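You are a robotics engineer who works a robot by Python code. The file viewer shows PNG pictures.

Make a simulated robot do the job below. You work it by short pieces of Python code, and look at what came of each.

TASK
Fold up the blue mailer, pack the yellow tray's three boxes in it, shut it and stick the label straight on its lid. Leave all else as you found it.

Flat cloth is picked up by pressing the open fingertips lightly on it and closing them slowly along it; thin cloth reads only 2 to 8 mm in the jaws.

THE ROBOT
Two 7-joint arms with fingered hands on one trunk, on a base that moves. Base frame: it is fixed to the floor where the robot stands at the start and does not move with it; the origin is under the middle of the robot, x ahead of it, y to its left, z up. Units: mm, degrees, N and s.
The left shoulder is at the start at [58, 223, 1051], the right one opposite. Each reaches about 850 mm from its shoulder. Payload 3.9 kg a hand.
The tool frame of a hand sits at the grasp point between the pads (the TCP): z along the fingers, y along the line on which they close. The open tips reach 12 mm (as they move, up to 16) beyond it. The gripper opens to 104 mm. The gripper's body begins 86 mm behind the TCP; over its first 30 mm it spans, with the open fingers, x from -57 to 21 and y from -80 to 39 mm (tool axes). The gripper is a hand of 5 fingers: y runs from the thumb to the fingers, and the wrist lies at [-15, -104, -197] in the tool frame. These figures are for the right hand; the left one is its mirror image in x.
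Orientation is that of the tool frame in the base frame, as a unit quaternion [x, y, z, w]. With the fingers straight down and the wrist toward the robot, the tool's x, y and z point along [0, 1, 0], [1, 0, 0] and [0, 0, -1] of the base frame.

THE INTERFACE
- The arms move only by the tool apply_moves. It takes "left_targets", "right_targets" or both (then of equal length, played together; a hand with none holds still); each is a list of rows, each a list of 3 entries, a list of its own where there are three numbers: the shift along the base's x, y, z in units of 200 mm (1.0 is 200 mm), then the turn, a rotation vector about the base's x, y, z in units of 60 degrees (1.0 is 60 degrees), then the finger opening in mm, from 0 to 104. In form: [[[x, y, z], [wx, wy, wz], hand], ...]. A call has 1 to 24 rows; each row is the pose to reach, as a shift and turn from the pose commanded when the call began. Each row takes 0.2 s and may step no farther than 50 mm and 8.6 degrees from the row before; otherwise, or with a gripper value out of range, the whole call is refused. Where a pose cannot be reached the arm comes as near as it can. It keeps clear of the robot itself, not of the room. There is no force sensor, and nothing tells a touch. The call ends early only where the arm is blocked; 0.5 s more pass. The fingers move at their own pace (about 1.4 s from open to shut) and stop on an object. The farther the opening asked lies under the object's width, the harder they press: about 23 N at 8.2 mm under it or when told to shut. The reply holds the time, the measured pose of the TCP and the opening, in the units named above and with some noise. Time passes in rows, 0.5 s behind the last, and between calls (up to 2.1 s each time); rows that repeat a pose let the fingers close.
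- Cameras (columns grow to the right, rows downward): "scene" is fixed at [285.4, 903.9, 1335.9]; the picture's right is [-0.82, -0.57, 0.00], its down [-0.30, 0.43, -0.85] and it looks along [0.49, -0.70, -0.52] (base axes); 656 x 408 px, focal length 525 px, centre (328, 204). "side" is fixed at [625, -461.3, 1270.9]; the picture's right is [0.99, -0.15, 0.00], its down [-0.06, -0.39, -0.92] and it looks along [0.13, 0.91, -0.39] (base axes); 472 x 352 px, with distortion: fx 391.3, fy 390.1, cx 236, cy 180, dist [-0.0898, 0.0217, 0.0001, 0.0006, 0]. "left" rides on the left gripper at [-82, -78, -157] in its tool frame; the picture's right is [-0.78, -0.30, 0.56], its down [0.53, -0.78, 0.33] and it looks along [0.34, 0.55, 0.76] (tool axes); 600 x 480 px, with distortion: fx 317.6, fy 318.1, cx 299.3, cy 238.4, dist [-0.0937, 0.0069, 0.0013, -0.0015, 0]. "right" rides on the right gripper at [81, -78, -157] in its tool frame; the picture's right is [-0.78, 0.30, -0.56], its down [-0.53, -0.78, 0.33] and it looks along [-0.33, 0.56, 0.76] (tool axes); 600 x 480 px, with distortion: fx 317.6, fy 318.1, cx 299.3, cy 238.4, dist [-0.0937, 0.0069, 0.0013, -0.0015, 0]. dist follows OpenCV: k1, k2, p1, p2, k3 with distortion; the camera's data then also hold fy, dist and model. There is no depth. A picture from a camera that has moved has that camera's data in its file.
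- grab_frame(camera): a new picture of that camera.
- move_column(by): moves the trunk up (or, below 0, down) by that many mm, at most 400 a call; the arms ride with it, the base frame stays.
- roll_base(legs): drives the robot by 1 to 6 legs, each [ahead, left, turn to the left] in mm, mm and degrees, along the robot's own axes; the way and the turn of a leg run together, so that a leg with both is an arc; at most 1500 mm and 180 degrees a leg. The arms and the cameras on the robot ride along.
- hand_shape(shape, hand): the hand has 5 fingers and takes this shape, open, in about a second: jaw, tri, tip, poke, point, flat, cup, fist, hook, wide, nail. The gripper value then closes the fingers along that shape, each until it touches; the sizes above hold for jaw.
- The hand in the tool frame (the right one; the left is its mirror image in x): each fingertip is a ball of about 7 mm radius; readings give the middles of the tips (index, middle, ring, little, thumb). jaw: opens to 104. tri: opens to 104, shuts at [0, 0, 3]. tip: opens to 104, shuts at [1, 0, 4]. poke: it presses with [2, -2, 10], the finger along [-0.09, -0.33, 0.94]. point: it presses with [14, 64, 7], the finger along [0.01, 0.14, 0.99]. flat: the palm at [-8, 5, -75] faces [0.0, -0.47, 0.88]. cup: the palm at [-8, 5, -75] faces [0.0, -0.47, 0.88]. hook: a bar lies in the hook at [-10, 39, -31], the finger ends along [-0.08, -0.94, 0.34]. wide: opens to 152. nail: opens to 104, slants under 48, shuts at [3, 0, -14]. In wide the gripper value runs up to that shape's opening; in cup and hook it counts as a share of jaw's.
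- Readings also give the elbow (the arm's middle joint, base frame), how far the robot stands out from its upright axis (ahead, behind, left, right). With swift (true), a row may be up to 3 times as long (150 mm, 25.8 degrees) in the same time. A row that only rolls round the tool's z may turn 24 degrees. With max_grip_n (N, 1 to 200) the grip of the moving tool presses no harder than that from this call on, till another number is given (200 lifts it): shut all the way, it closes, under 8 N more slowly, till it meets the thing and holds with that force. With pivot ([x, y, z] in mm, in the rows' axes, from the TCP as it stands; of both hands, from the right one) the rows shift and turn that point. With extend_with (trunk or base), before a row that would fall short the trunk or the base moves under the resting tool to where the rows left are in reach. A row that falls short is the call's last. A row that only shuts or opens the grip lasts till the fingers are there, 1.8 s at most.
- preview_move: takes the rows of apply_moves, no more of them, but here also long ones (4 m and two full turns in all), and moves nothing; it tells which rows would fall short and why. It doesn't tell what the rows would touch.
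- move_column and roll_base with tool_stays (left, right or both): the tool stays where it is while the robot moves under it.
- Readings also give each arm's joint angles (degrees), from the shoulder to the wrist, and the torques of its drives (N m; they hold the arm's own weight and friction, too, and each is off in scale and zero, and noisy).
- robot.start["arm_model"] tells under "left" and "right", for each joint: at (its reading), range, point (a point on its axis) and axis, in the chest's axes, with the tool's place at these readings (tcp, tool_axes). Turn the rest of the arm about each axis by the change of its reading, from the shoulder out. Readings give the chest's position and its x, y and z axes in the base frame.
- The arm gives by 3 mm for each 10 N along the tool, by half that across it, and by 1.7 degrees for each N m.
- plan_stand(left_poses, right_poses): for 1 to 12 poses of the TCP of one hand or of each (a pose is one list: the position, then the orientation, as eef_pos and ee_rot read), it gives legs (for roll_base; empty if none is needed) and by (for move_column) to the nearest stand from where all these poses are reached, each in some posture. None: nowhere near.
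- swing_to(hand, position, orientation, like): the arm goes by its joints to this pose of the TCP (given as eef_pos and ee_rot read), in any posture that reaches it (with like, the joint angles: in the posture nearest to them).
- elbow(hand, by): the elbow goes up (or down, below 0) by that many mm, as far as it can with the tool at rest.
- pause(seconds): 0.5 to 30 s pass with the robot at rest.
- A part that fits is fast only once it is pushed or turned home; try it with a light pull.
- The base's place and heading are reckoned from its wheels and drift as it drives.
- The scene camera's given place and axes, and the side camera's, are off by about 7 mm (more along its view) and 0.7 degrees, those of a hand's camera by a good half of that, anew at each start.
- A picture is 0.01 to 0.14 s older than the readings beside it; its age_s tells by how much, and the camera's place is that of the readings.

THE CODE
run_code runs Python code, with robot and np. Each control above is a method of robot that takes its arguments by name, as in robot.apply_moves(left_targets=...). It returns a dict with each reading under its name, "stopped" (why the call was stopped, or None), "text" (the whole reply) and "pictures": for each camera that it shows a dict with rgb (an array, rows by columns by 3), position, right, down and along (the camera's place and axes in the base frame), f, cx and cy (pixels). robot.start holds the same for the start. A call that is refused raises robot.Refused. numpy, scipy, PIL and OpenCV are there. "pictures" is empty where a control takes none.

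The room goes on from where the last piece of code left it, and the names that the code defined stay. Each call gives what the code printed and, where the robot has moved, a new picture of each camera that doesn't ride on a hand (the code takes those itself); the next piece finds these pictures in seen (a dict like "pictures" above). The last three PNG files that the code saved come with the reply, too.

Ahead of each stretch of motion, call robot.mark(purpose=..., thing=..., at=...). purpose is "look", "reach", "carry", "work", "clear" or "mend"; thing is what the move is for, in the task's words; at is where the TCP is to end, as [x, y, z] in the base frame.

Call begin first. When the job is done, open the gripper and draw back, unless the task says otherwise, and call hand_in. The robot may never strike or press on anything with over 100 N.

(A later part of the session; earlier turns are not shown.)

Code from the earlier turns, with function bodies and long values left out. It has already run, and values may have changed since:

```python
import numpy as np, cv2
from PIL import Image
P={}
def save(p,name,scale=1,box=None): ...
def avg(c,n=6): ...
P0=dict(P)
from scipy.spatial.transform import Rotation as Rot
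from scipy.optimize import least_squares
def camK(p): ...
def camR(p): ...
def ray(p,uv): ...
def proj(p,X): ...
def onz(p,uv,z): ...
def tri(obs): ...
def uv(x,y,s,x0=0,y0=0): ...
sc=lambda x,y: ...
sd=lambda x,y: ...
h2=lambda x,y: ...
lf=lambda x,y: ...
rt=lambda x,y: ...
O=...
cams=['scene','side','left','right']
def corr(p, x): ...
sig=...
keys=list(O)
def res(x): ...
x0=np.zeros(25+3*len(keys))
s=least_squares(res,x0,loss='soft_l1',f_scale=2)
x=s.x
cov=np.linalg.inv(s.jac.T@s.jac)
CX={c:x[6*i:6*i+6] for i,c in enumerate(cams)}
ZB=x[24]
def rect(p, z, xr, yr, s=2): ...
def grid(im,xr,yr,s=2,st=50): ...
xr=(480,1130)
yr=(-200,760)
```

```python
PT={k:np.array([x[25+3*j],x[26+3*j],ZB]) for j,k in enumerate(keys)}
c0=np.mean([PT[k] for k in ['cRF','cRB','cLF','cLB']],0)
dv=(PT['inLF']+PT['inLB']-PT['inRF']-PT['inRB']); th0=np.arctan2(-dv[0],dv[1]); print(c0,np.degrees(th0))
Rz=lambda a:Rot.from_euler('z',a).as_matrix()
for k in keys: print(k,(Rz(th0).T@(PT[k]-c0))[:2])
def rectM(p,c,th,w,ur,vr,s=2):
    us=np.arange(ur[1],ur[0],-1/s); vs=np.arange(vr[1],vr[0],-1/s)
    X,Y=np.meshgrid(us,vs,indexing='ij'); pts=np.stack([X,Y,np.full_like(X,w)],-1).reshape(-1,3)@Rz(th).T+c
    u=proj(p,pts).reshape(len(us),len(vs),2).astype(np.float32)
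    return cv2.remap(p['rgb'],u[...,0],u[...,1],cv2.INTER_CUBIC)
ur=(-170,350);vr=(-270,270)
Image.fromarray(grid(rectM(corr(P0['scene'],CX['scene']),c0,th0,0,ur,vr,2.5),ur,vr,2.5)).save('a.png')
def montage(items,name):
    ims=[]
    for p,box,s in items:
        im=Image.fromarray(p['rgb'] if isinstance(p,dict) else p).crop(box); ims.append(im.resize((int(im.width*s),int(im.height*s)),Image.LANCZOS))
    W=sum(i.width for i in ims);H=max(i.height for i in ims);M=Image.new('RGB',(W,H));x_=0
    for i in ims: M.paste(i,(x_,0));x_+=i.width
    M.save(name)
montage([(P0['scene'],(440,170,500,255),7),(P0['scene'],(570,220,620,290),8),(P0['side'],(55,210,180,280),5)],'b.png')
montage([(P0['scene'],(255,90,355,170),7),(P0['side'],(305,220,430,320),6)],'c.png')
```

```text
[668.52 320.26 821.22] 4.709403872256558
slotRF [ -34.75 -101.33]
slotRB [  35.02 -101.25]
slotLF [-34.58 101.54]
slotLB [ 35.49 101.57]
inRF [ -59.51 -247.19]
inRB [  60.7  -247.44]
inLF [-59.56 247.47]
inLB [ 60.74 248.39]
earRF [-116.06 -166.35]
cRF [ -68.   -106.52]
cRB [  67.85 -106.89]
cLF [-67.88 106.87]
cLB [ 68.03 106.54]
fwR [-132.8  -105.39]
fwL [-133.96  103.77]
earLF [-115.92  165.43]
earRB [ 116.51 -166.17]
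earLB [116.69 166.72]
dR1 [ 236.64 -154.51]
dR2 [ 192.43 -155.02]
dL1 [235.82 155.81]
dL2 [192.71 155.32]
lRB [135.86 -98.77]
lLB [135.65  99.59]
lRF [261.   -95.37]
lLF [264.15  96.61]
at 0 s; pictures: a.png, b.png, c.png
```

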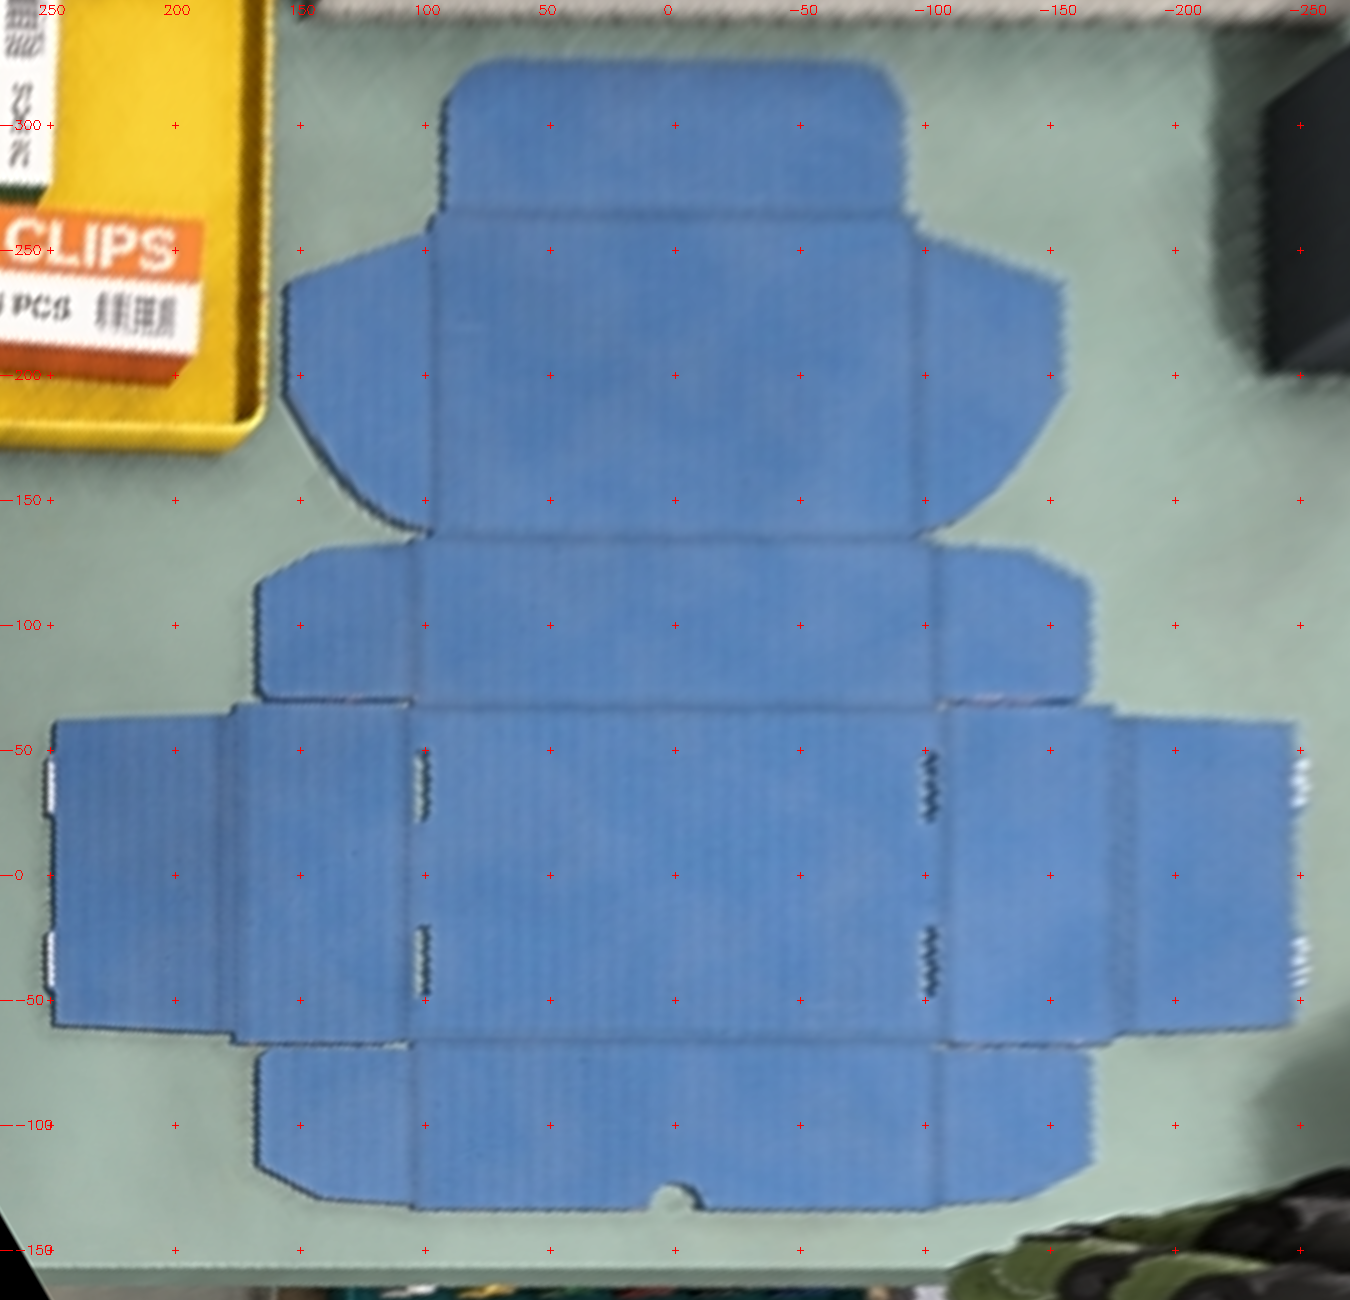

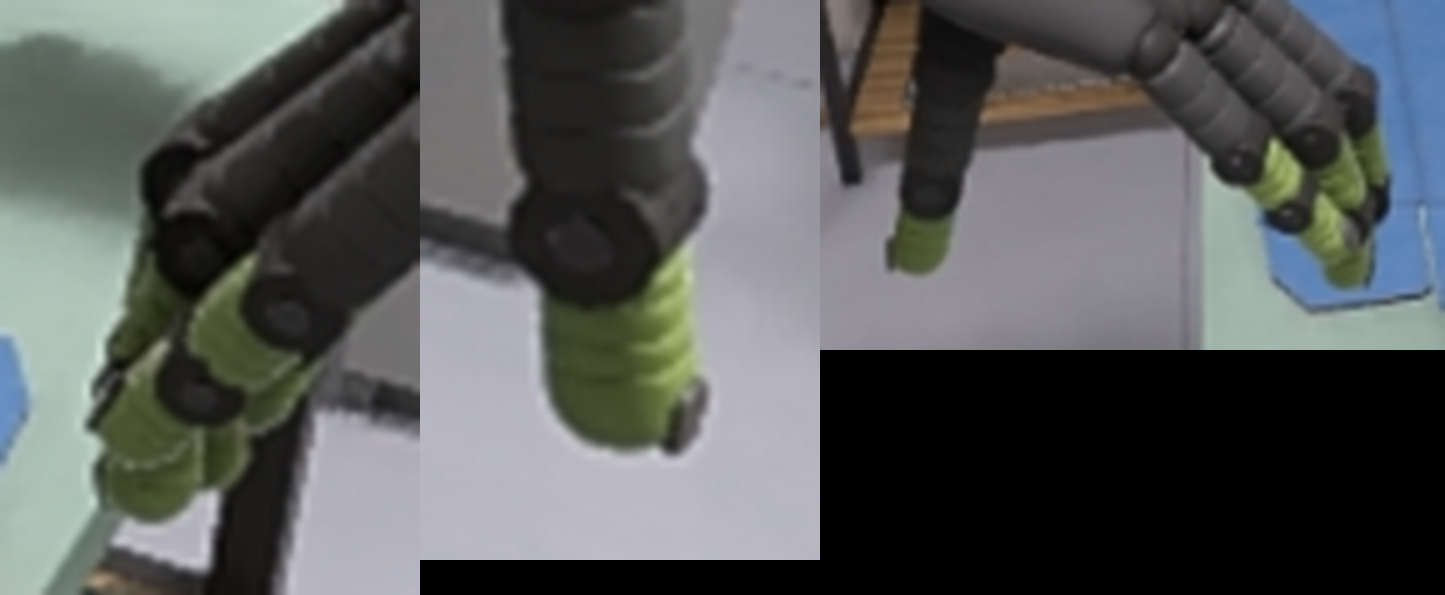

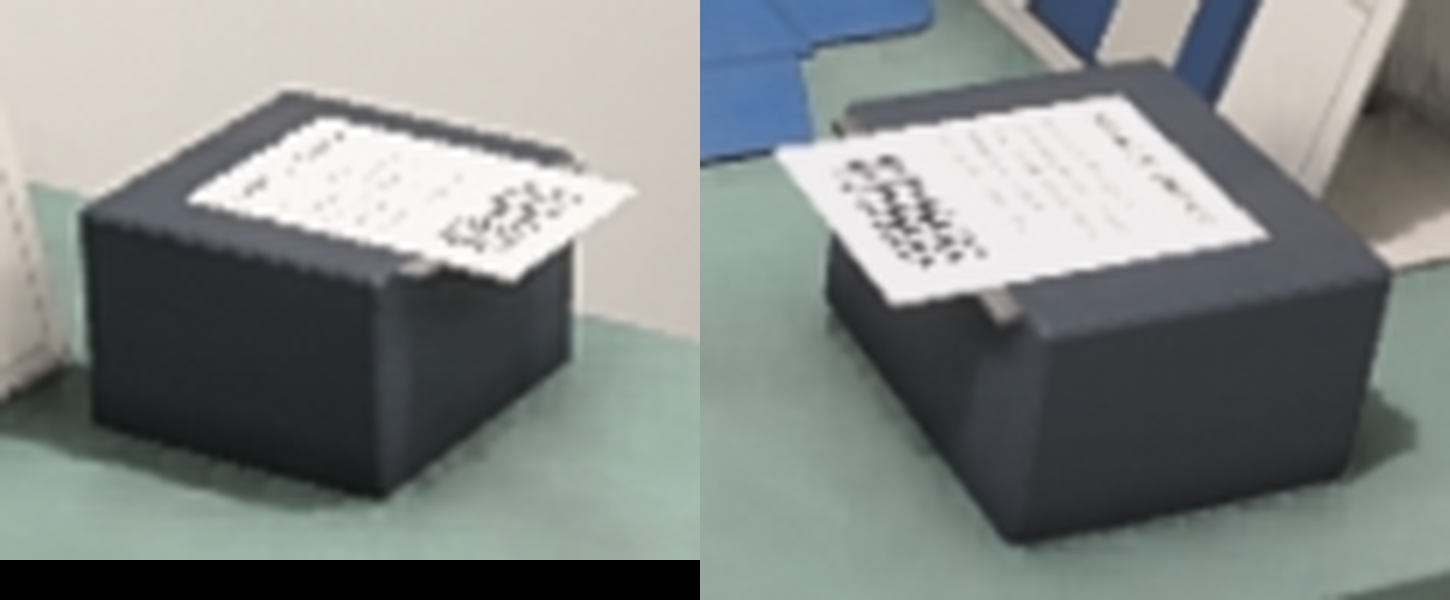

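```python
C0={c:corr(P0[c],CX[c]) for c in cams}
toM0=lambda X:Rz(th0).T@(np.array(X)-c0)
tr=lambda x,y:uv(x,y,6,0,210)
ZT=ZB-2
for n,(top,bot) in {'orange':((641,584),(643,616)),'orange2':((942,380),(945,411)),'green':((387,545),(390,577)),'red':((497,165),(507,198))}.items():
    B=onz(C0['scene'],tr(*bot),ZT+2); o,v=ray(C0['scene'],tr(*top)); t=np.dot(B[:2]-o[:2],v[:2])/np.dot(v[:2],v[:2]); print(n,toM0(B),toM0(o+t*v))
for n,cs in {'orange':[(641,584),(942,380),(806,303),(497,490)],'green':[(387,545),(572,420),(347,294),(162,406)],'red':[(212,347),(497,165),(370,107),(82,283)]}.items():
    X=np.array([toM0(onz(C0['scene'],tr(*c),ZT+17)) for c in cs]); print(n,X.mean(0),np.linalg.norm(X-np.roll(X,1,0),axis=1)); print(X[:,:2].ravel())
s7=lambda x,y:uv(x,y,7,255,90); d6=lambda x,y:uv(x-700,y,6,305,220)
LB={'FL':[(C0['scene'],s7(515,281)),(C0['side'],d6(775,148)),(C0['right'],rt(1203,223))],
'FR':[(C0['scene'],s7(638,188)),(C0['side'],d6(892,306)),(C0['right'],rt(1380,371))],
'BR':[(C0['scene'],s7(322,116)),(C0['side'],d6(1270,238)),(C0['right'],rt(1424,213))],
'BL':[(C0['scene'],s7(186,201)),(C0['side'],d6(1120,94)),(C0['right'],rt(1275,82))]}
for k,o in LB.items():
    X,e=tri(o); print(k,X,toM0(X),e)
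for z in (150,250,350): print('base',onz(C0['right'],h2(60,897),z),onz(C0['right'],h2(150,915),z))
# arm model
AM=robot.start['arm_model']
def fk(side,q,full=False):
    m=AM[side]; R=np.eye(3); t=np.zeros(3); pts=[]
    for i in range(7):
        p=np.array(m['point'][i]); a=np.array(m['axis'][i]); a=a/np.linalg.norm(a)
        pts.append(R@p+t)
        Ri=Rot.from_rotvec(a*np.radians(q[i]-m['at'][i])).as_matrix()
        t=R@(p-Ri@p)+t; R=R@Ri
    T=R@np.array(m['tcp'])+t; Rt=R@np.array(m['tool_axes']).T
    return (T,Rt,np.array(pts)) if full else (T,Rt)
print(fk('left',AM['right']['at'],True)[2]); print(fk('right',AM['left']['at'],True)[2]); print(fk('left',[0]*7,True))
def Rtool(yaw=0,pitch=0,roll=0,th=None):
    # yaw about z (left +), pitch: fingers forward +, roll about the forward axis
    D=np.array([[0,1,0],[1,0,0],[0,0,-1.]])
    return Rz(th0 if th is None else th)@Rot.from_euler('ZYX',[yaw,-pitch,roll],degrees=True).as_matrix()@D
def pose(uvw,R): return list(c0+Rz(th0)@np.array(uvw,float))+list(Rot.from_matrix(R).as_quat())
print(robot.plan_stand(left_poses=[pose([0,30,10],Rtool(-90)),pose([0,230,10],Rtool(-90,20))],right_poses=[pose([0,-30,10],Rtool(90)),pose([0,-230,10],Rtool(90,20))]))
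print(robot.plan_stand(left_poses=[pose([380,240,15],Rtool(0,20))]))
```

```text
orange [203.54 288.99  -0.  ] [202.76 287.67   9.17]
orange2 [197.09 201.46   0.  ] [196.55 200.74   9.64]
green [265.18 309.64   0.  ] [264.46 308.19   9.12]
red [367.39 196.06   0.  ] [367.38 196.04  11.07]
orange [220.58 245.71  15.  ] [55.15 86.47 52.65 86.72]
[196.57 291.3  190.91 205.01 243.34 200.1  251.51 286.43]
green [302.42 283.72  15.  ] [90.28 51.03 90.45 50.92]
[257.49 311.61 257.1  260.58 347.43 255.88 347.64 306.8 ]
red [386.39 242.74  15.  ] [52.42 87.37 53.8  88.58]
[357.77 286.49 361.9  199.22 415.69 198.41 410.19 286.83]
FL [856.39  78.18 893.74] [ 167.36 -256.69   72.51] [1.8, 1.5, 0.4]
FR [862.39   1.79 893.9 ] [ 167.07 -333.32   72.68] [0.3, 0.3, 0.1]
BR [976.74  11.09 895.  ] [ 281.8  -333.44   73.78] [0.5, 0.2, 0.4]
BL [970.5   87.43 894.63] [ 281.85 -256.83   73.41] [1.4, 1.2, 1.2]
base [258.36  92.85 150.  ] [273.58  -4.53 150.  ]
base [278.33  92.19 250.  ] [291.98   4.88 250.  ]
base [298.31  91.52 350.  ] [310.38  14.28 350.  ]
[[ 38.5  151.5    0.7 ]
 [ 38.4  221.     0.76]
 [131.45 248.07  16.86]
 [352.68 293.17  61.75]
 [376.11 204.58  98.69]
 [384.78  11.18 167.9 ]
 [424.76  11.23 130.19]]
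[[  38.6  -155.6     0.1 ]
 [  38.65 -225.1    -0.01]
 [  43.89 -321.37  -19.07]
 [  66.72 -548.74  -46.97]
 [ 115.13 -532.1    37.61]
 [ 204.96 -457.74  206.86]
 [ 244.91 -457.7   169.11]]
(array([   4.36,  207.66, -849.49]), array([[-0. ,  0.8, -0.6],
       [ 1. ,  0. ,  0. ],
       [ 0. , -0.6, -0.8]]), array([[  38.5 ,  151.5 ,    0.7 ],
       [  38.42,  221.  ,    0.92],
       [  38.6 ,  221.18,  -97.32],
       [  58.9 ,  221.7 , -326.62],
       [  39.03,  221.82, -423.4 ],
       [  39.31,  222.21, -628.99],
       [  39.39,  222.33, -683.96]]))
{'stopped': None, 'text': 'legs: [[225.0, 150.0, 0.0]]\nby: 0.0', 'legs': [[225.0, 150.0, 0.0]], 'by': 0.0, 'pictures': {}}
{'stopped': None, 'text': 'legs: [[225.0, 225.0, 0.0], [0.0, 0.0, -15.0]]\nby: -100.0', 'legs': [[225.0, 225.0, 0.0], [0.0, 0.0, -15.0]], 'by': -100.0, 'pictures': {}}
at 0 s; pictures: scene, side
```

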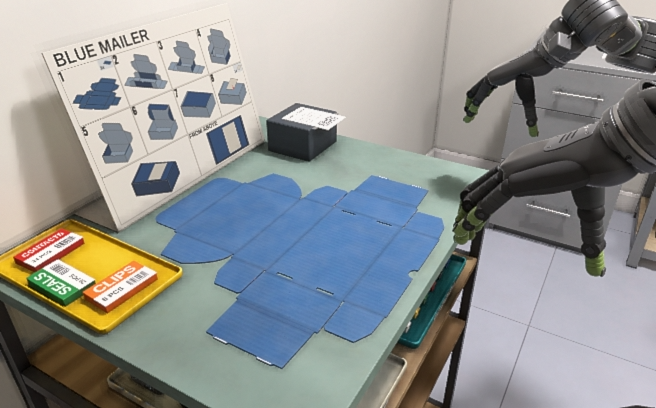

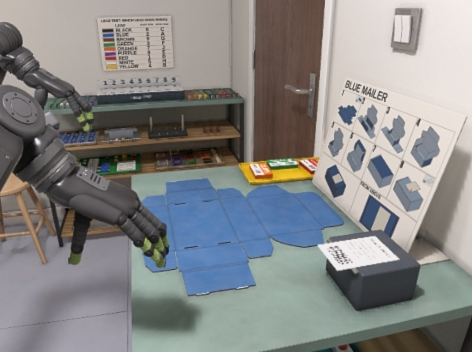

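```python
def TR(r,side):
    return np.array(r[side+'_eef_pos'],float),Rot.from_quat(r[side+'_ee_rot']).as_matrix()
st=robot.start
def overlay(p,pts,box,s,col=(255,0,0),lines=None,labels=None):
    im=Image.fromarray(p['rgb']).crop(box); im=np.array(im.resize((int(im.width*s),int(im.height*s)),Image.LANCZOS))
    f=lambda X:((proj(p,X)+.5-np.array(box[:2]))*s-.5)
    if pts is not None and len(pts):
        for i,u in enumerate(f(pts)):
            cv2.drawMarker(im,(int(round(u[0])),int(round(u[1]))),col,0,9,1)
            if labels: cv2.putText(im,labels[i],(int(u[0])+4,int(u[1])-4),0,.4,col,1)
    for L in (lines or []):
        L=np.array(L); L=np.concatenate([np.linspace(a,b,6) for a,b in zip(L[:-1],L[1:])])
        cv2.polylines(im,[np.round(f(L)*4).astype(np.int32)],False,(255,255,0),1,cv2.LINE_AA,2)
    return im
def tips(r,side):
    T,R=TR(r,side); return np.array(r[side+'_fingertips'])@R.T+T
def toolgrid(side,xv=-10):
    T,R=TR(st,side); m=1 if side=='right' else -1
    g=[(y,z) for y in range(-150,101,50) for z in range(-200,1,50)]
    return np.array([[m*xv,y,z] for y,z in g])@R.T+T,[f'{y},{z}' for y,z in g]
g,l=toolgrid('right')
Image.fromarray(overlay(C0['side'],np.vstack([g,tips(st,'right')]),(0,90,200,290),6,labels=l+['']*5)).save('a.png')
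g2,l2=toolgrid('left')
Image.fromarray(overlay(C0['scene'],np.vstack([g,tips(st,'right'),g2,tips(st,'left')]),(436,0,656,290),5,labels=(l+['']*5)*2)).save('b.png')
```

```text
at 0 s; pictures: a.png, b.png
```

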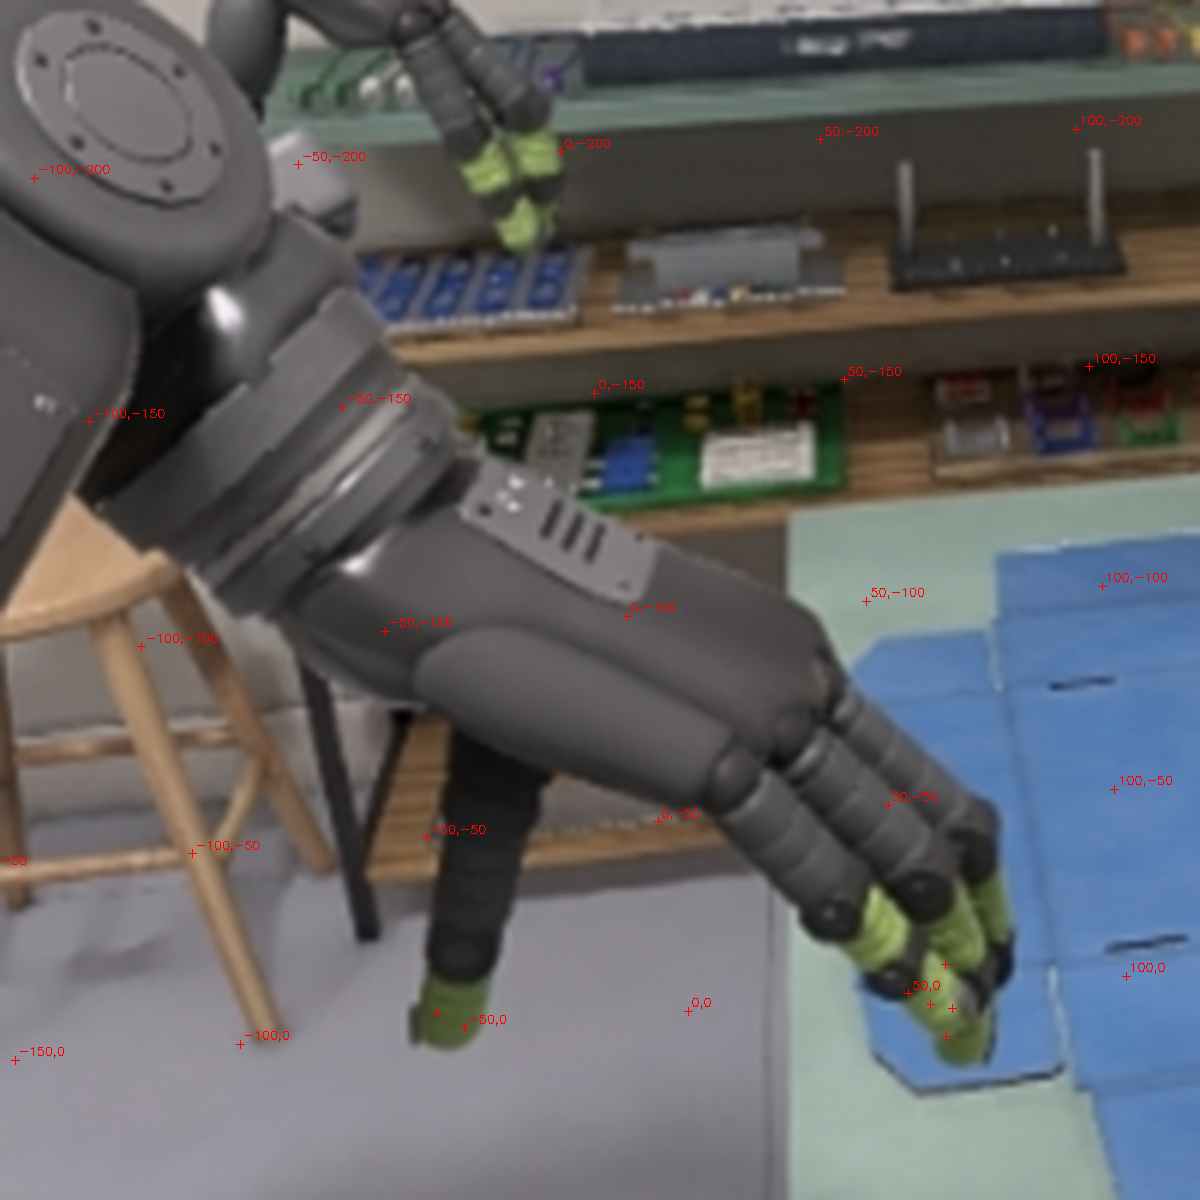

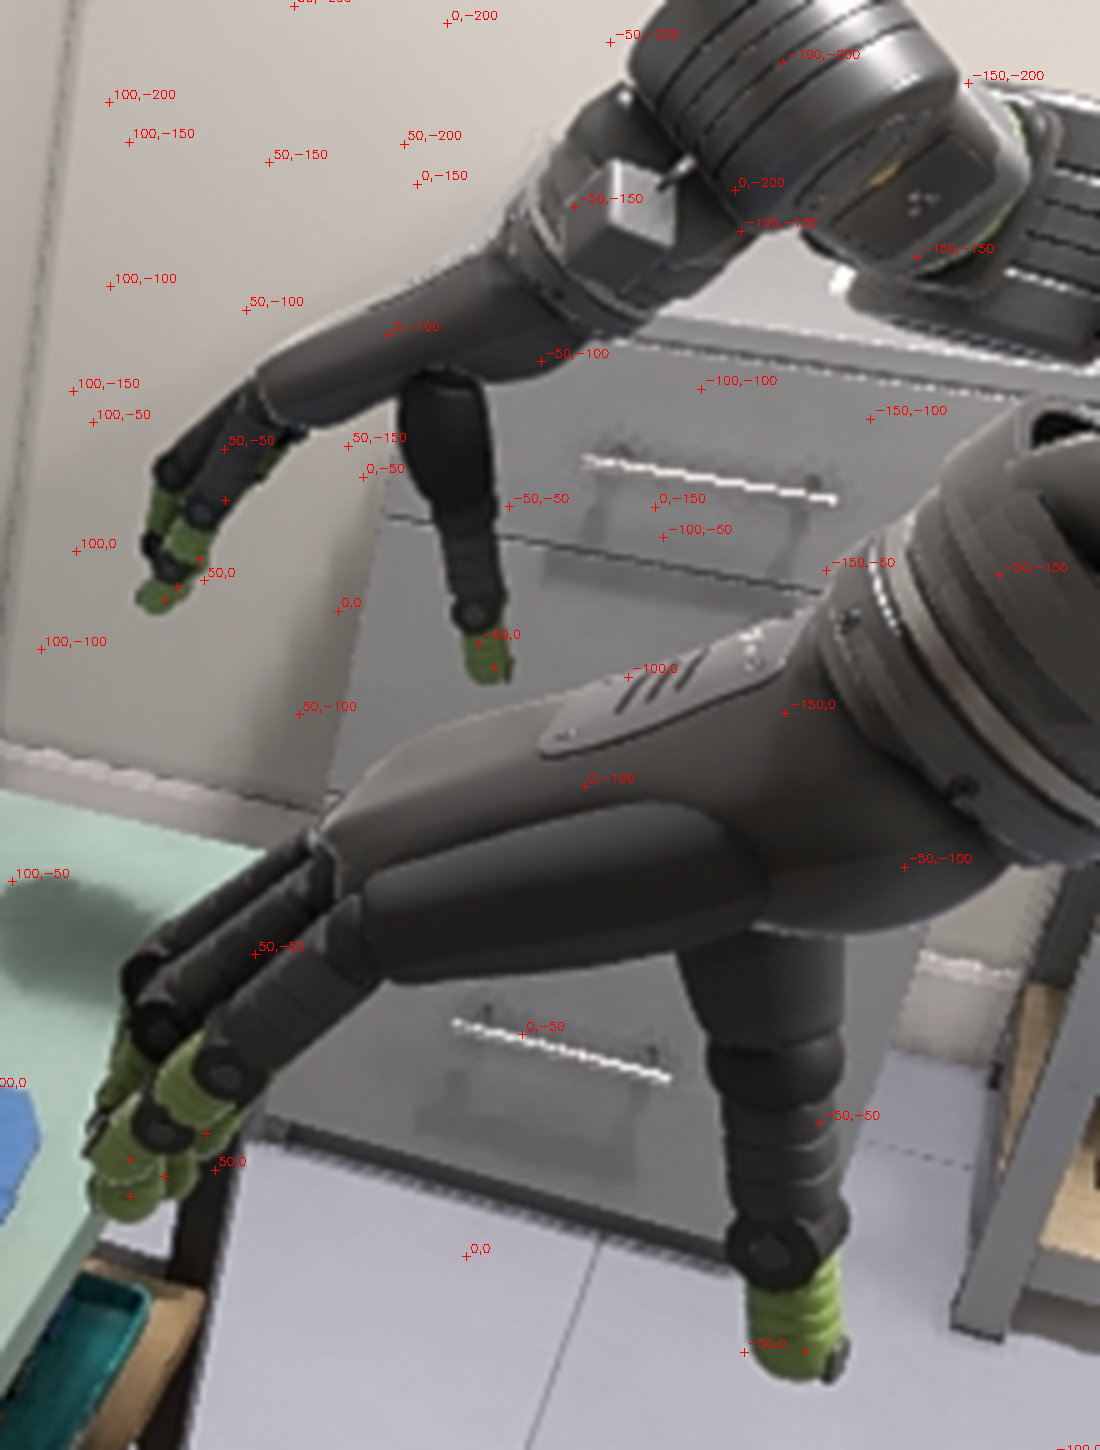

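```python
RNG=np.array(AM['left']['range'])
def ik_all(side,T,R,chest,nsw=72):
    # all postures (by elbow swivel and wrist branch) through numeric IK from seeds
    cp,cR=chest; Tc=cR.T@(T-cp); Rc=cR.T@R; out=[]
    for j3 in range(-120,121,20):
        for s6 in (1,-1):
            best=None
            for seed in ([40,40,0,90,0,60*s6,0],[40,40,0,90,100,60*s6,100*s6],[40,40,0,90,-100,60*s6,-100]):
                def f(y):
                    q=np.array([y[0],y[1],j3,y[2],y[3],y[4],y[5]]); t,r=fk(side,q)
                    return np.r_[t-Tc,200*Rot.from_matrix(r@Rc.T).as_rotvec()]
                lo=RNG[[0,1,3,4,5,6],0].copy();hi=RNG[[0,1,3,4,5,6],1].copy()
                if s6>0: lo[4]=0
                else: hi[4]=0
                s_=least_squares(f,np.array(seed,float)[[0,1,3,4,5,6]],bounds=(lo,hi),max_nfev=30)
                if s_.cost<1: best=s_.x;break
            if best is not None: out.append(np.insert(best,2,j3))
    return out
# fast analytic-free local IK
def fkJ(side,q):
    m=AM[side]; R=np.eye(3); t=np.zeros(3); ps=[];ax=[]
    for i in range(7):
        p=np.array(m['point'][i]); a=np.array(m['axis'][i]); a=a/np.linalg.norm(a)
        ps.append(R@p+t); ax.append(R@a)
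        Ri=cv2.Rodrigues(a*np.radians(q[i]-m['at'][i]))[0]
        t=R@(p-Ri@p)+t; R=R@Ri
    T=R@np.array(m['tcp'])+t; Rt=R@np.array(m['tool_axes']).T
    ps=np.array(ps);ax=np.array(ax)
    return T,Rt,np.vstack([np.cross(ax,T-ps).T,200*ax.T]),ps
def ik_loc(side,T,R,chest,q,it=60,center=True):
    cp,cR=chest; Tc=cR.T@(T-cp); Rc=cR.T@R; q=np.array(q,float); mid=RNG.mean(1); half=(RNG[:,1]-RNG[:,0])/2
    for _ in range(it):
        t,r,J,ps=fkJ(side,q); e=np.r_[Tc-t,200*cv2.Rodrigues(Rc@r.T)[0].ravel()]
        Ji=J.T@np.linalg.inv(J@J.T+100*np.eye(6)); dq=Ji@e
        if center and _<it-8: dq+=(np.eye(7)-Ji@J)@(-((q-mid)/half)**5*.3)
        dq=np.degrees(dq); dq*=min(1,10/max(abs(dq).max(),1e-9)); q=np.clip(q+dq,RNG[:,0],RNG[:,1])
    return q,np.linalg.norm(e),cR@ps[3]+cp
def chest_at(D,v0,up,tilt=9.7):
    Rb=Rz(th0); return c0*[1,1,0]+Rb@np.array([-D+21,v0+3,1055+up]),Rb@Rot.from_euler('y',tilt,degrees=True).as_matrix()
W0=lambda uvw:c0+Rz(th0)@np.array(uvw,float)
tests={'right':[('front nail',[-110,-40,10],Rtool(0,25)),('front up',[-30,-40,60],Rtool(0,25)),('dust nail',[180,-120,10],Rtool(45,25)),('ear nail',[100,-150,10],Rtool(90,25)),('side nail',[0,-225,10],Rtool(90,25)),('side up',[0,-160,130],Rtool(90,0)),('side in',[0,-104,30],Rtool(90,0)),('hold',[-10,-50,10],Rtool(90,0)),('label',[180,-295,73],Rtool(0,75))],
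'left':[('hold',[-10,55,10],Rtool(-90,0)),('side nail',[0,225,10],Rtool(-90,25)),('side in',[0,104,30],Rtool(-90,0)),('orange',[220,245,8],Rtool(0,0)),('red',[386,243,8],Rtool(0,0))]}
for up in (0,100,200):
    print('UP',up)
    for side in tests:
        q=AM[side]['at']
        for n,p,R in tests[side]:
            q,e,el=ik_loc(side,W0(p),R,chest_at(490,0,up),q); print(side,n.ljust(10),np.round(q),round(e,1),np.round(toM0(el)))
```

```text
UP 0
right front nail [ 127.   -3. -131.  144. -139.   98.  -25.] 0.0 [-136. -192.  368.]
right front up   [ 124.   18. -120.  135. -143.   91.  -54.] 0.0 [-138. -305.  350.]
right dust nail  [ 117.   33. -137.   81. -133.  -10. -119.] 0.0 [-159. -391.  299.]
right ear nail   [ 115.   30. -143.   61. -162.  -65. -112.] 0.0 [-148. -378.  286.]
right side nail  [ 128.   50. -147.   86. -164.  -60. -117.] 63.6 [-229. -465.  317.]
right side up    [ 157.   27. -147.   96. -164.  -56.  -91.] 151.6 [-256. -364.  466.]
right side in    [ 143.   21. -147.   99. -164.  -39.  -97.] 105.3 [-193. -328.  427.]
right hold       [ 138.   15. -147.   99. -164.  -32.  -95.] 60.0 [-171. -294.  415.]
right label      [  25.   15.    2.   96. -164.    0. -172.] 33.0 [-325. -305.  -72.]
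left hold       [-63. 146.  62.  99. 131. -41. -48.] 0.0 [-161.  394.  304.]
left side nail  [ -66.  120.   58.   86.  164.  -60. -100.] 26.2 [-253.  498.  263.]
left side in    [-60. 140.  61.  97. 135. -47. -55.] 0.0 [-183.  422.  311.]
left orange     [-64. 147.  54.  67.  89. -40.  43.] 24.4 [-155.  389.  295.]
left red        [-66. 147.  65.  13. 116. -45.   4.] 336.1 [-153.  387.  290.]
UP 100
right front nail [ 109.   -8. -144.  134. -153.  104.  -20.] 0.0 [-109. -166.  363.]
right front up   [ 113.   10. -133.  129. -157.   92.  -43.] 0.0 [-112. -266.  390.]
right dust nail  [  99.   34. -125.   73. -133.   -9. -131.] 0.0 [-150. -391.  310.]
right ear nail   [ 100.   27. -141.   51. -160.  -66. -120.] 0.0 [-133. -360.  315.]
right side nail  [ 111.   46. -147.   78. -164.  -59. -129.] 14.1 [-197. -451.  356.]
right side up    [ 146.   28. -147.  100. -164.  -44. -100.] 157.1 [-215. -366.  528.]
right side in    [ 128.   21. -147.   96. -164.  -30. -106.] 93.5 [-150. -328.  461.]
right hold       [ 124.   14. -147.   95. -164.  -24. -105.] 55.5 [-132. -291.  444.]
right label      [  23.   14.   -1.   81. -164.  -18. -172.] 33.7 [-340. -301.   22.]
left hold       [-66. 147.  52.  95. 135. -29. -59.] 51.6 [-153.  389.  387.]
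left side nail  [ -66.  125.   54.   81.  164.  -55. -114.] 121.4 [-235.  485.  367.]
left side in    [-66. 144.  52.  95. 139. -35. -66.] 15.0 [-163.  404.  385.]
left orange     [-59. 147.  -4.  82. 157.   8.  26.] 281.9 [-169.  403.  411.]
left red        [-66. 147.  54.  24. 120. -33.  10.] 408.4 [-153.  388.  388.]
UP 200
right front nail [  90.   -5. -147.  118. -164.  104.  -24.] 14.1 [-113. -182.  357.]
right front up   [ 102.    3. -144.  117. -164.   91.  -33.] 4.0 [-103. -226.  422.]
right dust nail  [  83.   28. -119.   57. -135.  -16. -136.] 0.0 [-149. -361.  332.]
right ear nail   [  81.   18. -139.   25. -157.  -74. -124.] 0.0 [-136. -310.  314.]
right side nail  [  91.   41. -141.   63. -163.  -61. -136.] 0.0 [-180. -427.  375.]
right side up    [ 131.   28. -147.   96. -164.  -35. -109.] 140.1 [-170. -365.  566.]
right side in    [ 112.   20. -147.   86. -164.  -26. -114.] 65.9 [-122. -323.  476.]
right hold       [ 108.   13. -147.   85. -161.  -20. -115.] 46.5 [-110. -283.  459.]
right label      [  26.   14.   -7.   58. -164.  -39. -172.] 27.9 [-322. -297.  127.]
left hold       [ 53.  28. -59.  85.  78. -65. -51.] 0.0 [-219.  363.  220.]
left side nail  [ 39.  36. -28.  63. 106. -83. -95.] 0.0 [-282.  410.  202.]
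left side in    [ 55.  34. -57.  86.  84. -67. -55.] 0.0 [-224.  394.  238.]
left orange     [ 63.  22. -51.  48.  37. -48.  23.] 0.0 [-174.  333.  255.]
left red        [ 75.   6. -75.  12.  59. -26.  16.] 117.9 [-128.  217.  301.]
at 0 s; pictures: none, as the robot has not moved
```

```python
def ik_nat(side,T,R,chest,q=(50,30,-50,85,70,-65,0),j2=None,it=80):
    cp,cR=chest; Tc=cR.T@(T-cp); Rc=cR.T@R; q=np.array(q,float); mid=RNG.mean(1); half=(RNG[:,1]-RNG[:,0])/2
    for _ in range(it):
        t,r,J,ps=fkJ(side,q); e=np.r_[Tc-t,200*cv2.Rodrigues(Rc@r.T)[0].ravel()]
        Ji=J.T@np.linalg.inv(J@J.T+50*np.eye(6)); dq=Ji@e
        if _<it-10:
            g=-((q-mid)/half)**9*.5; g[2]+=np.radians((-50 if j2 is None else j2)-q[2])*.5
            dq+=(np.eye(7)-Ji@J)@g
        dq=np.degrees(dq); dq*=min(1,10/max(abs(dq).max(),1e-9)); q=np.clip(q+dq,RNG[:,0],RNG[:,1])
    return q,np.linalg.norm(e),cR@ps[3]+cp
tests['right']+=[('front45',[-110,-40,10],Rtool(30,25)),('tuck nail',[280,-70,10],Rtool(45,35))]
for up in (80,150,210):
    print('UP',up)
    for side in tests:
        for n,p,R in tests[side]:
            q,e,el=ik_nat(side,W0(p),R,chest_at(490,0,up)); print(side,n.ljust(10),np.round(q),round(e,1),np.round(toM0(el)))
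```

```text
UP 80
right front nail [  3.   7. -49. 136. -43. -79.  38.] 0.0 [-455. -247.  -19.]
right front up   [ 26.   8. -46. 131. -27. -91.  39.] 0.0 [-327. -252.   -3.]
right dust nail  [ 59.  33. -50.  75.  79. -36. -28.] 0.0 [-208. -389.  133.]
right ear nail   [ 66.  31. -49.  54. 116. -79. -84.] 0.0 [-184. -378.  158.]
right side nail  [ 53.  53. -47.  80. 125. -74. -84.] 0.0 [-279. -475.  165.]
right side up    [ 76.  45. -52.  97. 101. -85. -43.] 0.0 [-205. -443.  220.]
right side in    [ 63.  36. -51.  96.  87. -79. -44.] 0.0 [-205. -404.  154.]
right hold       [ 60.  29. -51.  96.  79. -78. -39.] 0.0 [-197. -366.  128.]
right label      [ 39.  44. -50.  85.  92.  45. -43.] 0.0 [-301. -440.   99.]
right front45    [ 19.  35. -50. 141.  -5. -63.  38.] 0.0 [-375. -399.   37.]
right tuck nail  [ 70.  12. -48.  35. 112. -33. -73.] 0.0 [-144. -278.  159.]
left hold       [ 60.  29. -51.  96.  80. -78. -39.] 0.0 [-198.  371.  130.]
left side nail  [ 53.  53. -47.  80. 125. -73. -84.] 0.0 [-278.  477.  165.]
left side in    [ 63.  36. -51.  95.  87. -79. -44.] 0.0 [-204.  405.  155.]
left orange     [ 70.  28. -50.  63.  40. -64.  26.] 0.0 [-167.  365.  173.]
left red        [ 86.   3. -59.   5.  55. -38.   3.] 87.1 [-113.  249.  230.]
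UP 150
right front nail [  1.  13. -50. 126. -46. -70.  51.] 0.0 [-469. -282.   57.]
right front up   [ 20.  13. -49. 124. -30. -80.  48.] 0.0 [-359. -282.   63.]
right dust nail  [ 55.  29. -50.  67.  86. -31. -42.] 0.0 [-215. -369.  178.]
right ear nail   [ 63.  26. -48.  42. 115. -79. -95.] 0.0 [-180. -350.  209.]
right side nail  [ 48.  48. -47.  72. 123. -74. -92.] 0.0 [-277. -456.  206.]
right side up    [ 66.  45. -51.  96.  95. -81. -48.] 0.0 [-220. -441.  254.]
right side in    [ 55.  34. -51.  91.  82. -75. -51.] 0.0 [-222. -393.  191.]
right hold       [ 52.  27. -51.  90.  75. -74. -46.] 0.0 [-218. -355.  166.]
right label      [ 36.  37. -50.  71.  78.  48. -30.] 0.0 [-298. -408.  142.]
right front45    [ 11.  35. -50. 130. -13. -49.  41.] 0.0 [-412. -398.  101.]
right tuck nail  [  70.    3.  -42.   12.  127.  -38. -100.] 9.8 [-129. -210.  249.]
left hold       [ 52.  27. -51.  90.  75. -74. -47.] 0.0 [-219.  360.  168.]
left side nail  [ 48.  48. -47.  72. 123. -73. -92.] 0.0 [-277.  457.  206.]
left side in    [ 55.  34. -51.  91.  82. -75. -50.] 0.0 [-222.  394.  191.]
left orange     [ 65.  25. -50.  56.  37. -56.  25.] 0.0 [-174.  349.  217.]
left red        [ 80.   3. -64.   5.  58. -31.   5.] 106.8 [-124.  248.  265.]
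UP 210
right front nail [ -1.  15. -50. 117. -50. -62.  62.] 0.0 [-475. -292.  120.]
right front up   [ 16.  15. -50. 116. -35. -70.  56.] 0.0 [-382. -291.  120.]
right dust nail  [ 52.  24. -49.  55.  99. -28. -61.] 0.0 [-215. -343.  221.]
right ear nail   [  66.   16.  -48.   18.  114.  -82. -111.] 0.0 [-159. -299.  270.]
right side nail  [  46.   42.  -47.   61.  122.  -75. -101.] 0.0 [-271. -431.  242.]
right side up    [ 59.  43. -51.  93.  91. -77. -53.] 0.0 [-232. -434.  285.]
right side in    [ 50.  31. -50.  85.  79. -71. -57.] 0.0 [-235. -380.  226.]
right hold       [ 48.  24. -50.  83.  72. -70. -54.] 0.0 [-233. -341.  204.]
right label      [ 36.  30. -50.  55.  66.  54. -19.] 0.0 [-288. -372.  182.]
right front45    [  7.  33. -50. 120. -20. -39.  45.] 0.0 [-431. -390.  155.]
right tuck nail  [  65.    1.  -36.   12.  127.  -36. -109.] 42.4 [-143. -202.  282.]
left hold       [ 47.  24. -50.  83.  72. -70. -54.] 0.0 [-234.  346.  206.]
left side nail  [  46.   42.  -47.   61.  122.  -74. -101.] 0.0 [-270.  432.  242.]
left side in    [ 50.  31. -50.  84.  79. -71. -57.] 0.0 [-234.  380.  227.]
left orange     [ 62.  21. -50.  46.  36. -47.  22.] 0.0 [-175.  327.  261.]
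left red        [ 74.   2. -71.   4.  63. -25.   7.] 132.4 [-136.  244.  296.]
at 0 s; pictures: none, as the robot has not moved
```

```python
print(toM0(onz(C0['right'],h2(297,718),0)),toM0(onz(C0['left'],h2(822,686),0)),toM0(onz(C0['left'],h2(1187,450),0)))
print(toM0(tri([(C0['right'],h2(297,718)),(C0['left'],h2(1187,450))])[0]))
# thumb-tip observations
TIPOBS=[('side',uv(446,1018,6,0,90),tips(st,'right')[4]),('scene',uv(487,662,5,436,0),tips(st,'right')[4]),('scene',uv(797,1340,5,436,0),tips(st,'left')[4]),('scene',uv(124,1187,5,436,0),tips(st,'left')[2])]
for c,u,X in TIPOBS: print(c,proj(C0[c],X)[0]-u)
montage([(P0['right'],(230,330,300,420),7),(P0['right'],(295,180,385,260),7)],'a.png')
for c in ('left','right'): print(c,proj(C0[c],tips(st,c)),proj(P0[c],tips(st,c)))
Image.fromarray(np.hstack([overlay(C0['right'],tips(st,'right'),(230,180,390,420),4),overlay(C0['left'],tips(st,'left'),(220,180,380,420),4)])).save('b.png')
```

```text
[-146.86 -380.22 -821.22] [-147.84  320.05 -821.22] [-150.51 -379.49 -821.22]
[-147.53 -382.12 -829.75]
side [-1.62 -1.05]
scene [1.49 0.93]
scene [1.57 2.12]
scene [1.29 1.73]
left [[291.64 219.79]
 [273.25 232.08]
 [251.98 241.39]
 [219.06 248.02]
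 [345.64 397.27]] [[285.29 220.86]
 [267.02 233.15]
 [245.76 242.48]
 [212.56 249.15]
 [337.83 398.94]]
right [[312.33 218.55]
 [329.69 229.99]
 [351.3  241.3 ]
 [383.36 245.33]
 [259.99 391.09]] [[310.08 220.31]
 [327.71 231.81]
 [349.57 243.23]
 [381.9  247.39]
 [255.92 395.65]]
at 0 s; pictures: a.png, b.png
```

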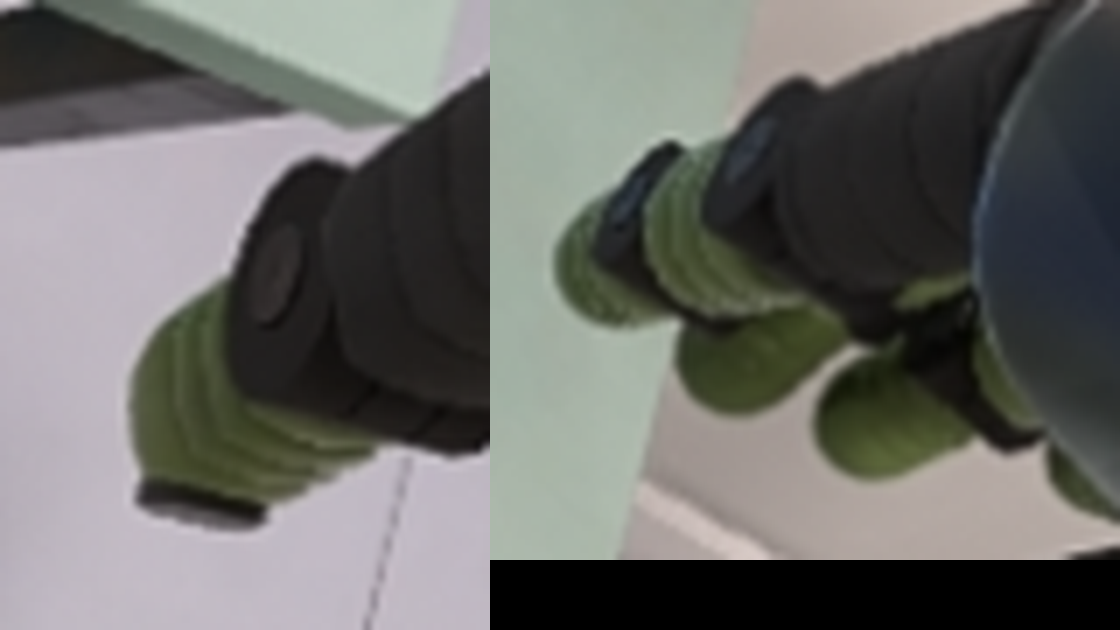

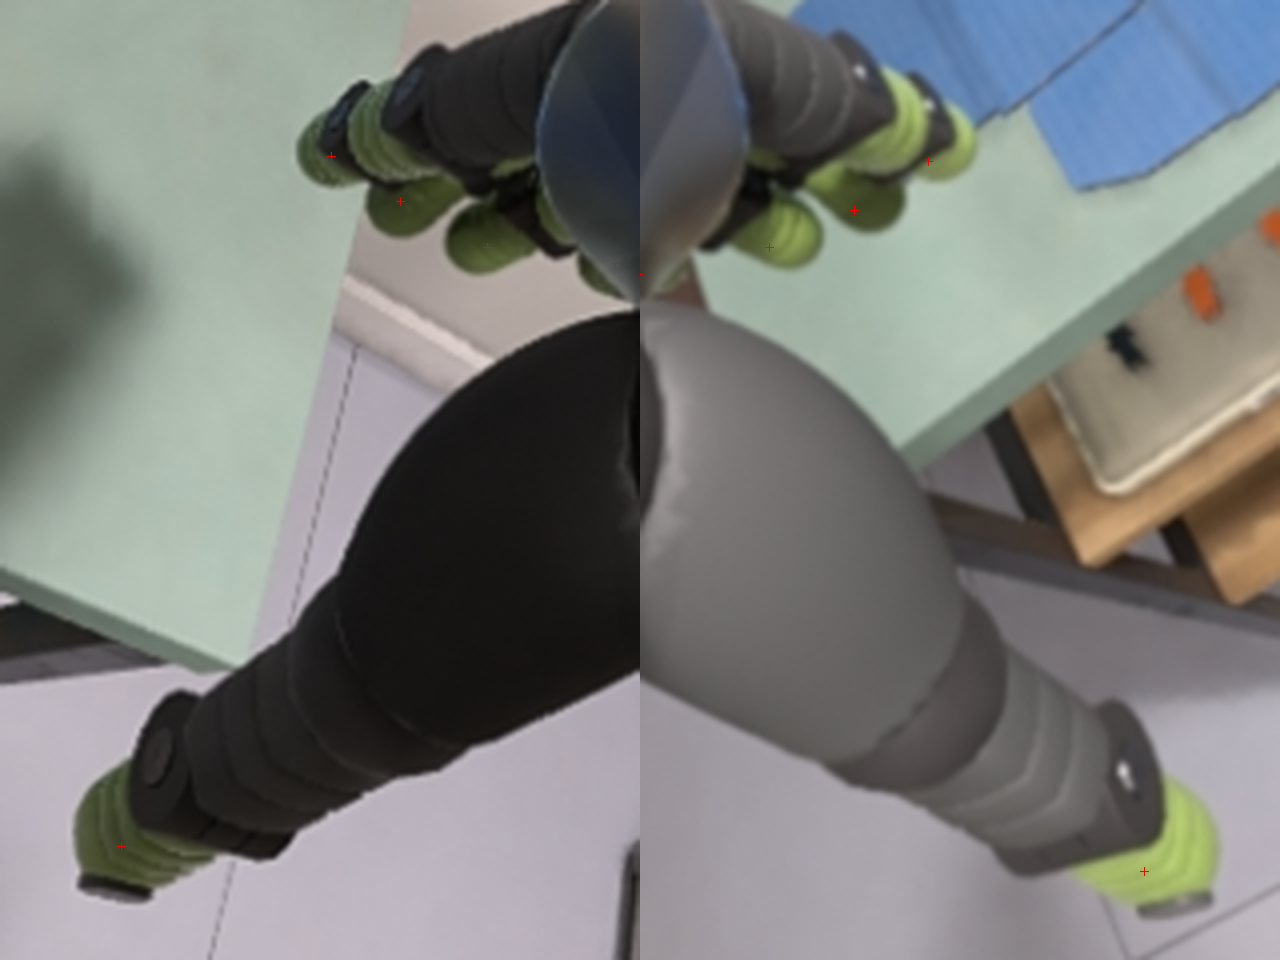

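```python
NOM=np.array([[6,58.3,3.3],[-11,59.4,4.4],[-28,59.8,0],[-43,57,-19],[0,-59.3,2.4]])
def nomt(side):
    T,R=TR(st,side); return (NOM*([1,1,1] if side=='right' else [-1,1,1]))@R.T+T
tR,tL=nomt('right'),nomt('left')
TIPOBS=[('side',uv(446,1018,6,0,90),tR[4]),('scene',uv(487,662,5,436,0),tR[4]),('scene',uv(797,1340,5,436,0),tL[4]),('scene',uv(124,1187,5,436,0),tL[2]),('side',uv(961,1035,6,0,90),tR[2])]
for i,u in zip((0,1,2,4),[(329,154),(401,203),(480,240),(121,835)]): TIPOBS.append(('right',uv(*u,4,230,180),tR[i]))
for i,u in zip((0,1,2,4),[(943,147),(871,199),(788,234),(1172,862)]): TIPOBS.append(('left',uv(u[0]-640,u[1],4,220,180),tL[i]))
LBO={'FL':dict(scene=s7(515,281),side=d6(775,148),right=rt(1203,223)),'FR':dict(scene=s7(638,188),side=d6(892,306),right=rt(1380,371)),'BR':dict(scene=s7(322,116),side=d6(1270,238),right=rt(1424,213)),'BL':dict(scene=s7(186,201),side=d6(1120,94),right=rt(1275,82))}
def res2(y):
    r=list(res(y[:len(x)])); C={c:corr(P0[c],y[6*i:6*i+6]) for i,c in enumerate(cams)}
    for c,u,X in TIPOBS: r+=list((proj(C[c],X)[0]-u)/(.8 if c in('scene','side') else 1.2))
    for j,k in enumerate(LBO):
        for c,u in LBO[k].items(): r+=list((proj(C[c],y[len(x)+3*j:len(x)+3*j+3])[0]-u)/.4)
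    return np.array(r)
y0=np.r_[x,np.concatenate([tri(LB[k])[0] for k in LBO])]
s=least_squares(res2,y0,loss='soft_l1',f_scale=2); y=s.x; cov=np.linalg.inv(s.jac.T@s.jac)
print(y[:24].reshape(4,6),y[24],np.sqrt(np.diag(cov))[24:27])
CX={c:y[6*i:6*i+6] for i,c in enumerate(cams)}; ZB=y[24]; C0={c:corr(P0[c],CX[c]) for c in cams}
PT={k:np.array([y[25+3*j],y[26+3*j],ZB]) for j,k in enumerate(keys)}
c0=np.mean([PT[k] for k in ['cRF','cRB','cLF','cLB']],0)
dv=(PT['inLF']+PT['inLB']-PT['inRF']-PT['inRB']); th0=np.arctan2(-dv[0],dv[1]); print(c0,np.degrees(th0))
MP={k:toM0(PT[k]) for k in keys}
for k in keys: print(k,MP[k][:2],end='; ')
LBM={k:toM0(y[len(x)+3*j:len(x)+3*j+3]) for j,k in enumerate(LBO)}; print(LBM)
for c,u,X in TIPOBS: print(c,proj(C0[c],X)[0]-u)
```

```text
[[ 2.75 -1.   11.72 -0.25  0.03  0.17]
 [ 3.09  4.85 -5.79 -0.53  0.5   0.33]
 [-6.89  2.64 -1.47 -0.03 -0.09  0.12]
 [-0.99  1.15 -5.24 -0.2  -0.04 -0.05]] 821.955693689508 [0.81 0.87 0.67]
[667.1  321.42 821.96] 4.660444070152632
slotRF [ -34.76 -101.56]; slotRB [  35.06 -101.56]; slotLF [-34.61 101.92]; slotLB [ 35.55 101.74]; inRF [ -59.61 -248.12]; inRB [  60.7  -248.27]; inLF [-59.71 248.15]; inLB [ 60.8  248.76]; earRF [-116.23 -166.86]; cRF [ -68.05 -106.73]; cRB [  67.89 -107.26]; cLF [-67.97 107.37]; cLB [ 68.13 106.62]; fwR [-133.01 -105.5 ]; fwL [-134.06  104.49]; earLF [-116.    166.12]; earRB [ 116.55 -166.79]; earLB [116.89 166.75]; dR1 [ 236.67 -155.  ]; dR2 [ 192.48 -155.56]; dL1 [236.24 155.54]; dL2 [193.06 155.15]; lRB [135.91 -99.17]; lLB [135.87  99.48]; lRF [261.24 -96.23]; lLF [264.69  96.13]; {'FL': array([ 167.57, -257.64,   72.89]), 'FR': array([ 167.08, -334.34,   72.88]), 'BR': array([ 281.86, -334.46,   73.89]), 'BL': array([ 281.86, -257.99,   73.61])}
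side [-0.42 -0.11]
scene [0.47 0.49]
scene [0.11 0.14]
scene [0.72 0.37]
side [-0.44  0.41]
right [ 0.37 -0.48]
right [-0.66 -0.54]
right [0.17 0.04]
right [0.99 0.28]
left [-0.1   0.27]
left [ 0.18 -0.18]
left [-0.34  1.17]
left [-1.18 -1.95]
at 0 s; pictures: none, as the robot has not moved
```

```python
tgt=c0[:2]-490*np.array([np.cos(th0),np.sin(th0)]); d=tgt-np.array([-1.3,0]); leg=Rz(-th0/2)[:2,:2]@d
print(tgt,leg)
robot.mark(purpose='reach',thing='blue mailer',at=[709,330,1068])
r=robot.roll_base(legs=[[float(leg[0]),float(leg[1]),float(np.degrees(th0)-0.1)]]); print(r['stopped'],r['robot x, y, heading'])
if not r['stopped']:
    r=robot.move_column(by=110)
print(r['text'])
```

```text
[178.72 281.61] [191.32 274.06]
None [184.6, 283.7, 4.7]
time_s: 4.7
left_eef_pos: [505.9, 756.2, 1137.2]
left_ee_rot: [0.677, 0.736, 0.0, 0.0]
left_grip_width: 103.5
left_shape: jaw
left_fingertips: [[-6.2, 57.7, 3.2], [11.4, 59.5, 4.5], [28.1, 60.3, -0.1], [43.3, 56.8, -19.1], [-0.3, -58.9, 2.5]]
left_joint angles: [22.9, 79.3, 22.7, 115.7, 83.1, -99.7, 21.3]
left_joint torques: [7.95, 13.22, 5.76, -0.9, -0.07, 1.06, -0.11]
left_elbow: [195.5, 833.9, 1125.8]
right_eef_pos: [714.0, 334.0, 1068.1]
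right_ee_rot: [0.677, 0.736, 0.0, 0.003]
right_grip_width: 103.4
right_shape: jaw
right_fingertips: [[6.4, 57.7, 3.5], [-10.5, 59.6, 4.6], [-28.3, 59.1, -0.1], [-43.0, 57.6, -18.8], [1.1, -59.1, 2.5]]
right_joint angles: [102.7, 17.0, -85.9, 92.3, -116.0, 87.0, -105.0]
right_joint torques: [17.05, 1.88, 6.81, 0.98, -0.62, 0.01, 0.06]
right_elbow: [542.1, 15.7, 1228.1]
trunk travel left (down, up): [-285.0, 106.0]
robot x, y, heading: [184.6, 283.7, 4.7]
stands out: [609.0, 376.0, 617.0, 358.0]
chest position: [165.8, 285.2, 1170.2]
chest axes: [[0.9956, 0.0836, -0.0433], [-0.0838, 0.9965, -0.002], [0.043, 0.0057, 0.9991]]
at 5 s; pictures: scene, side
```

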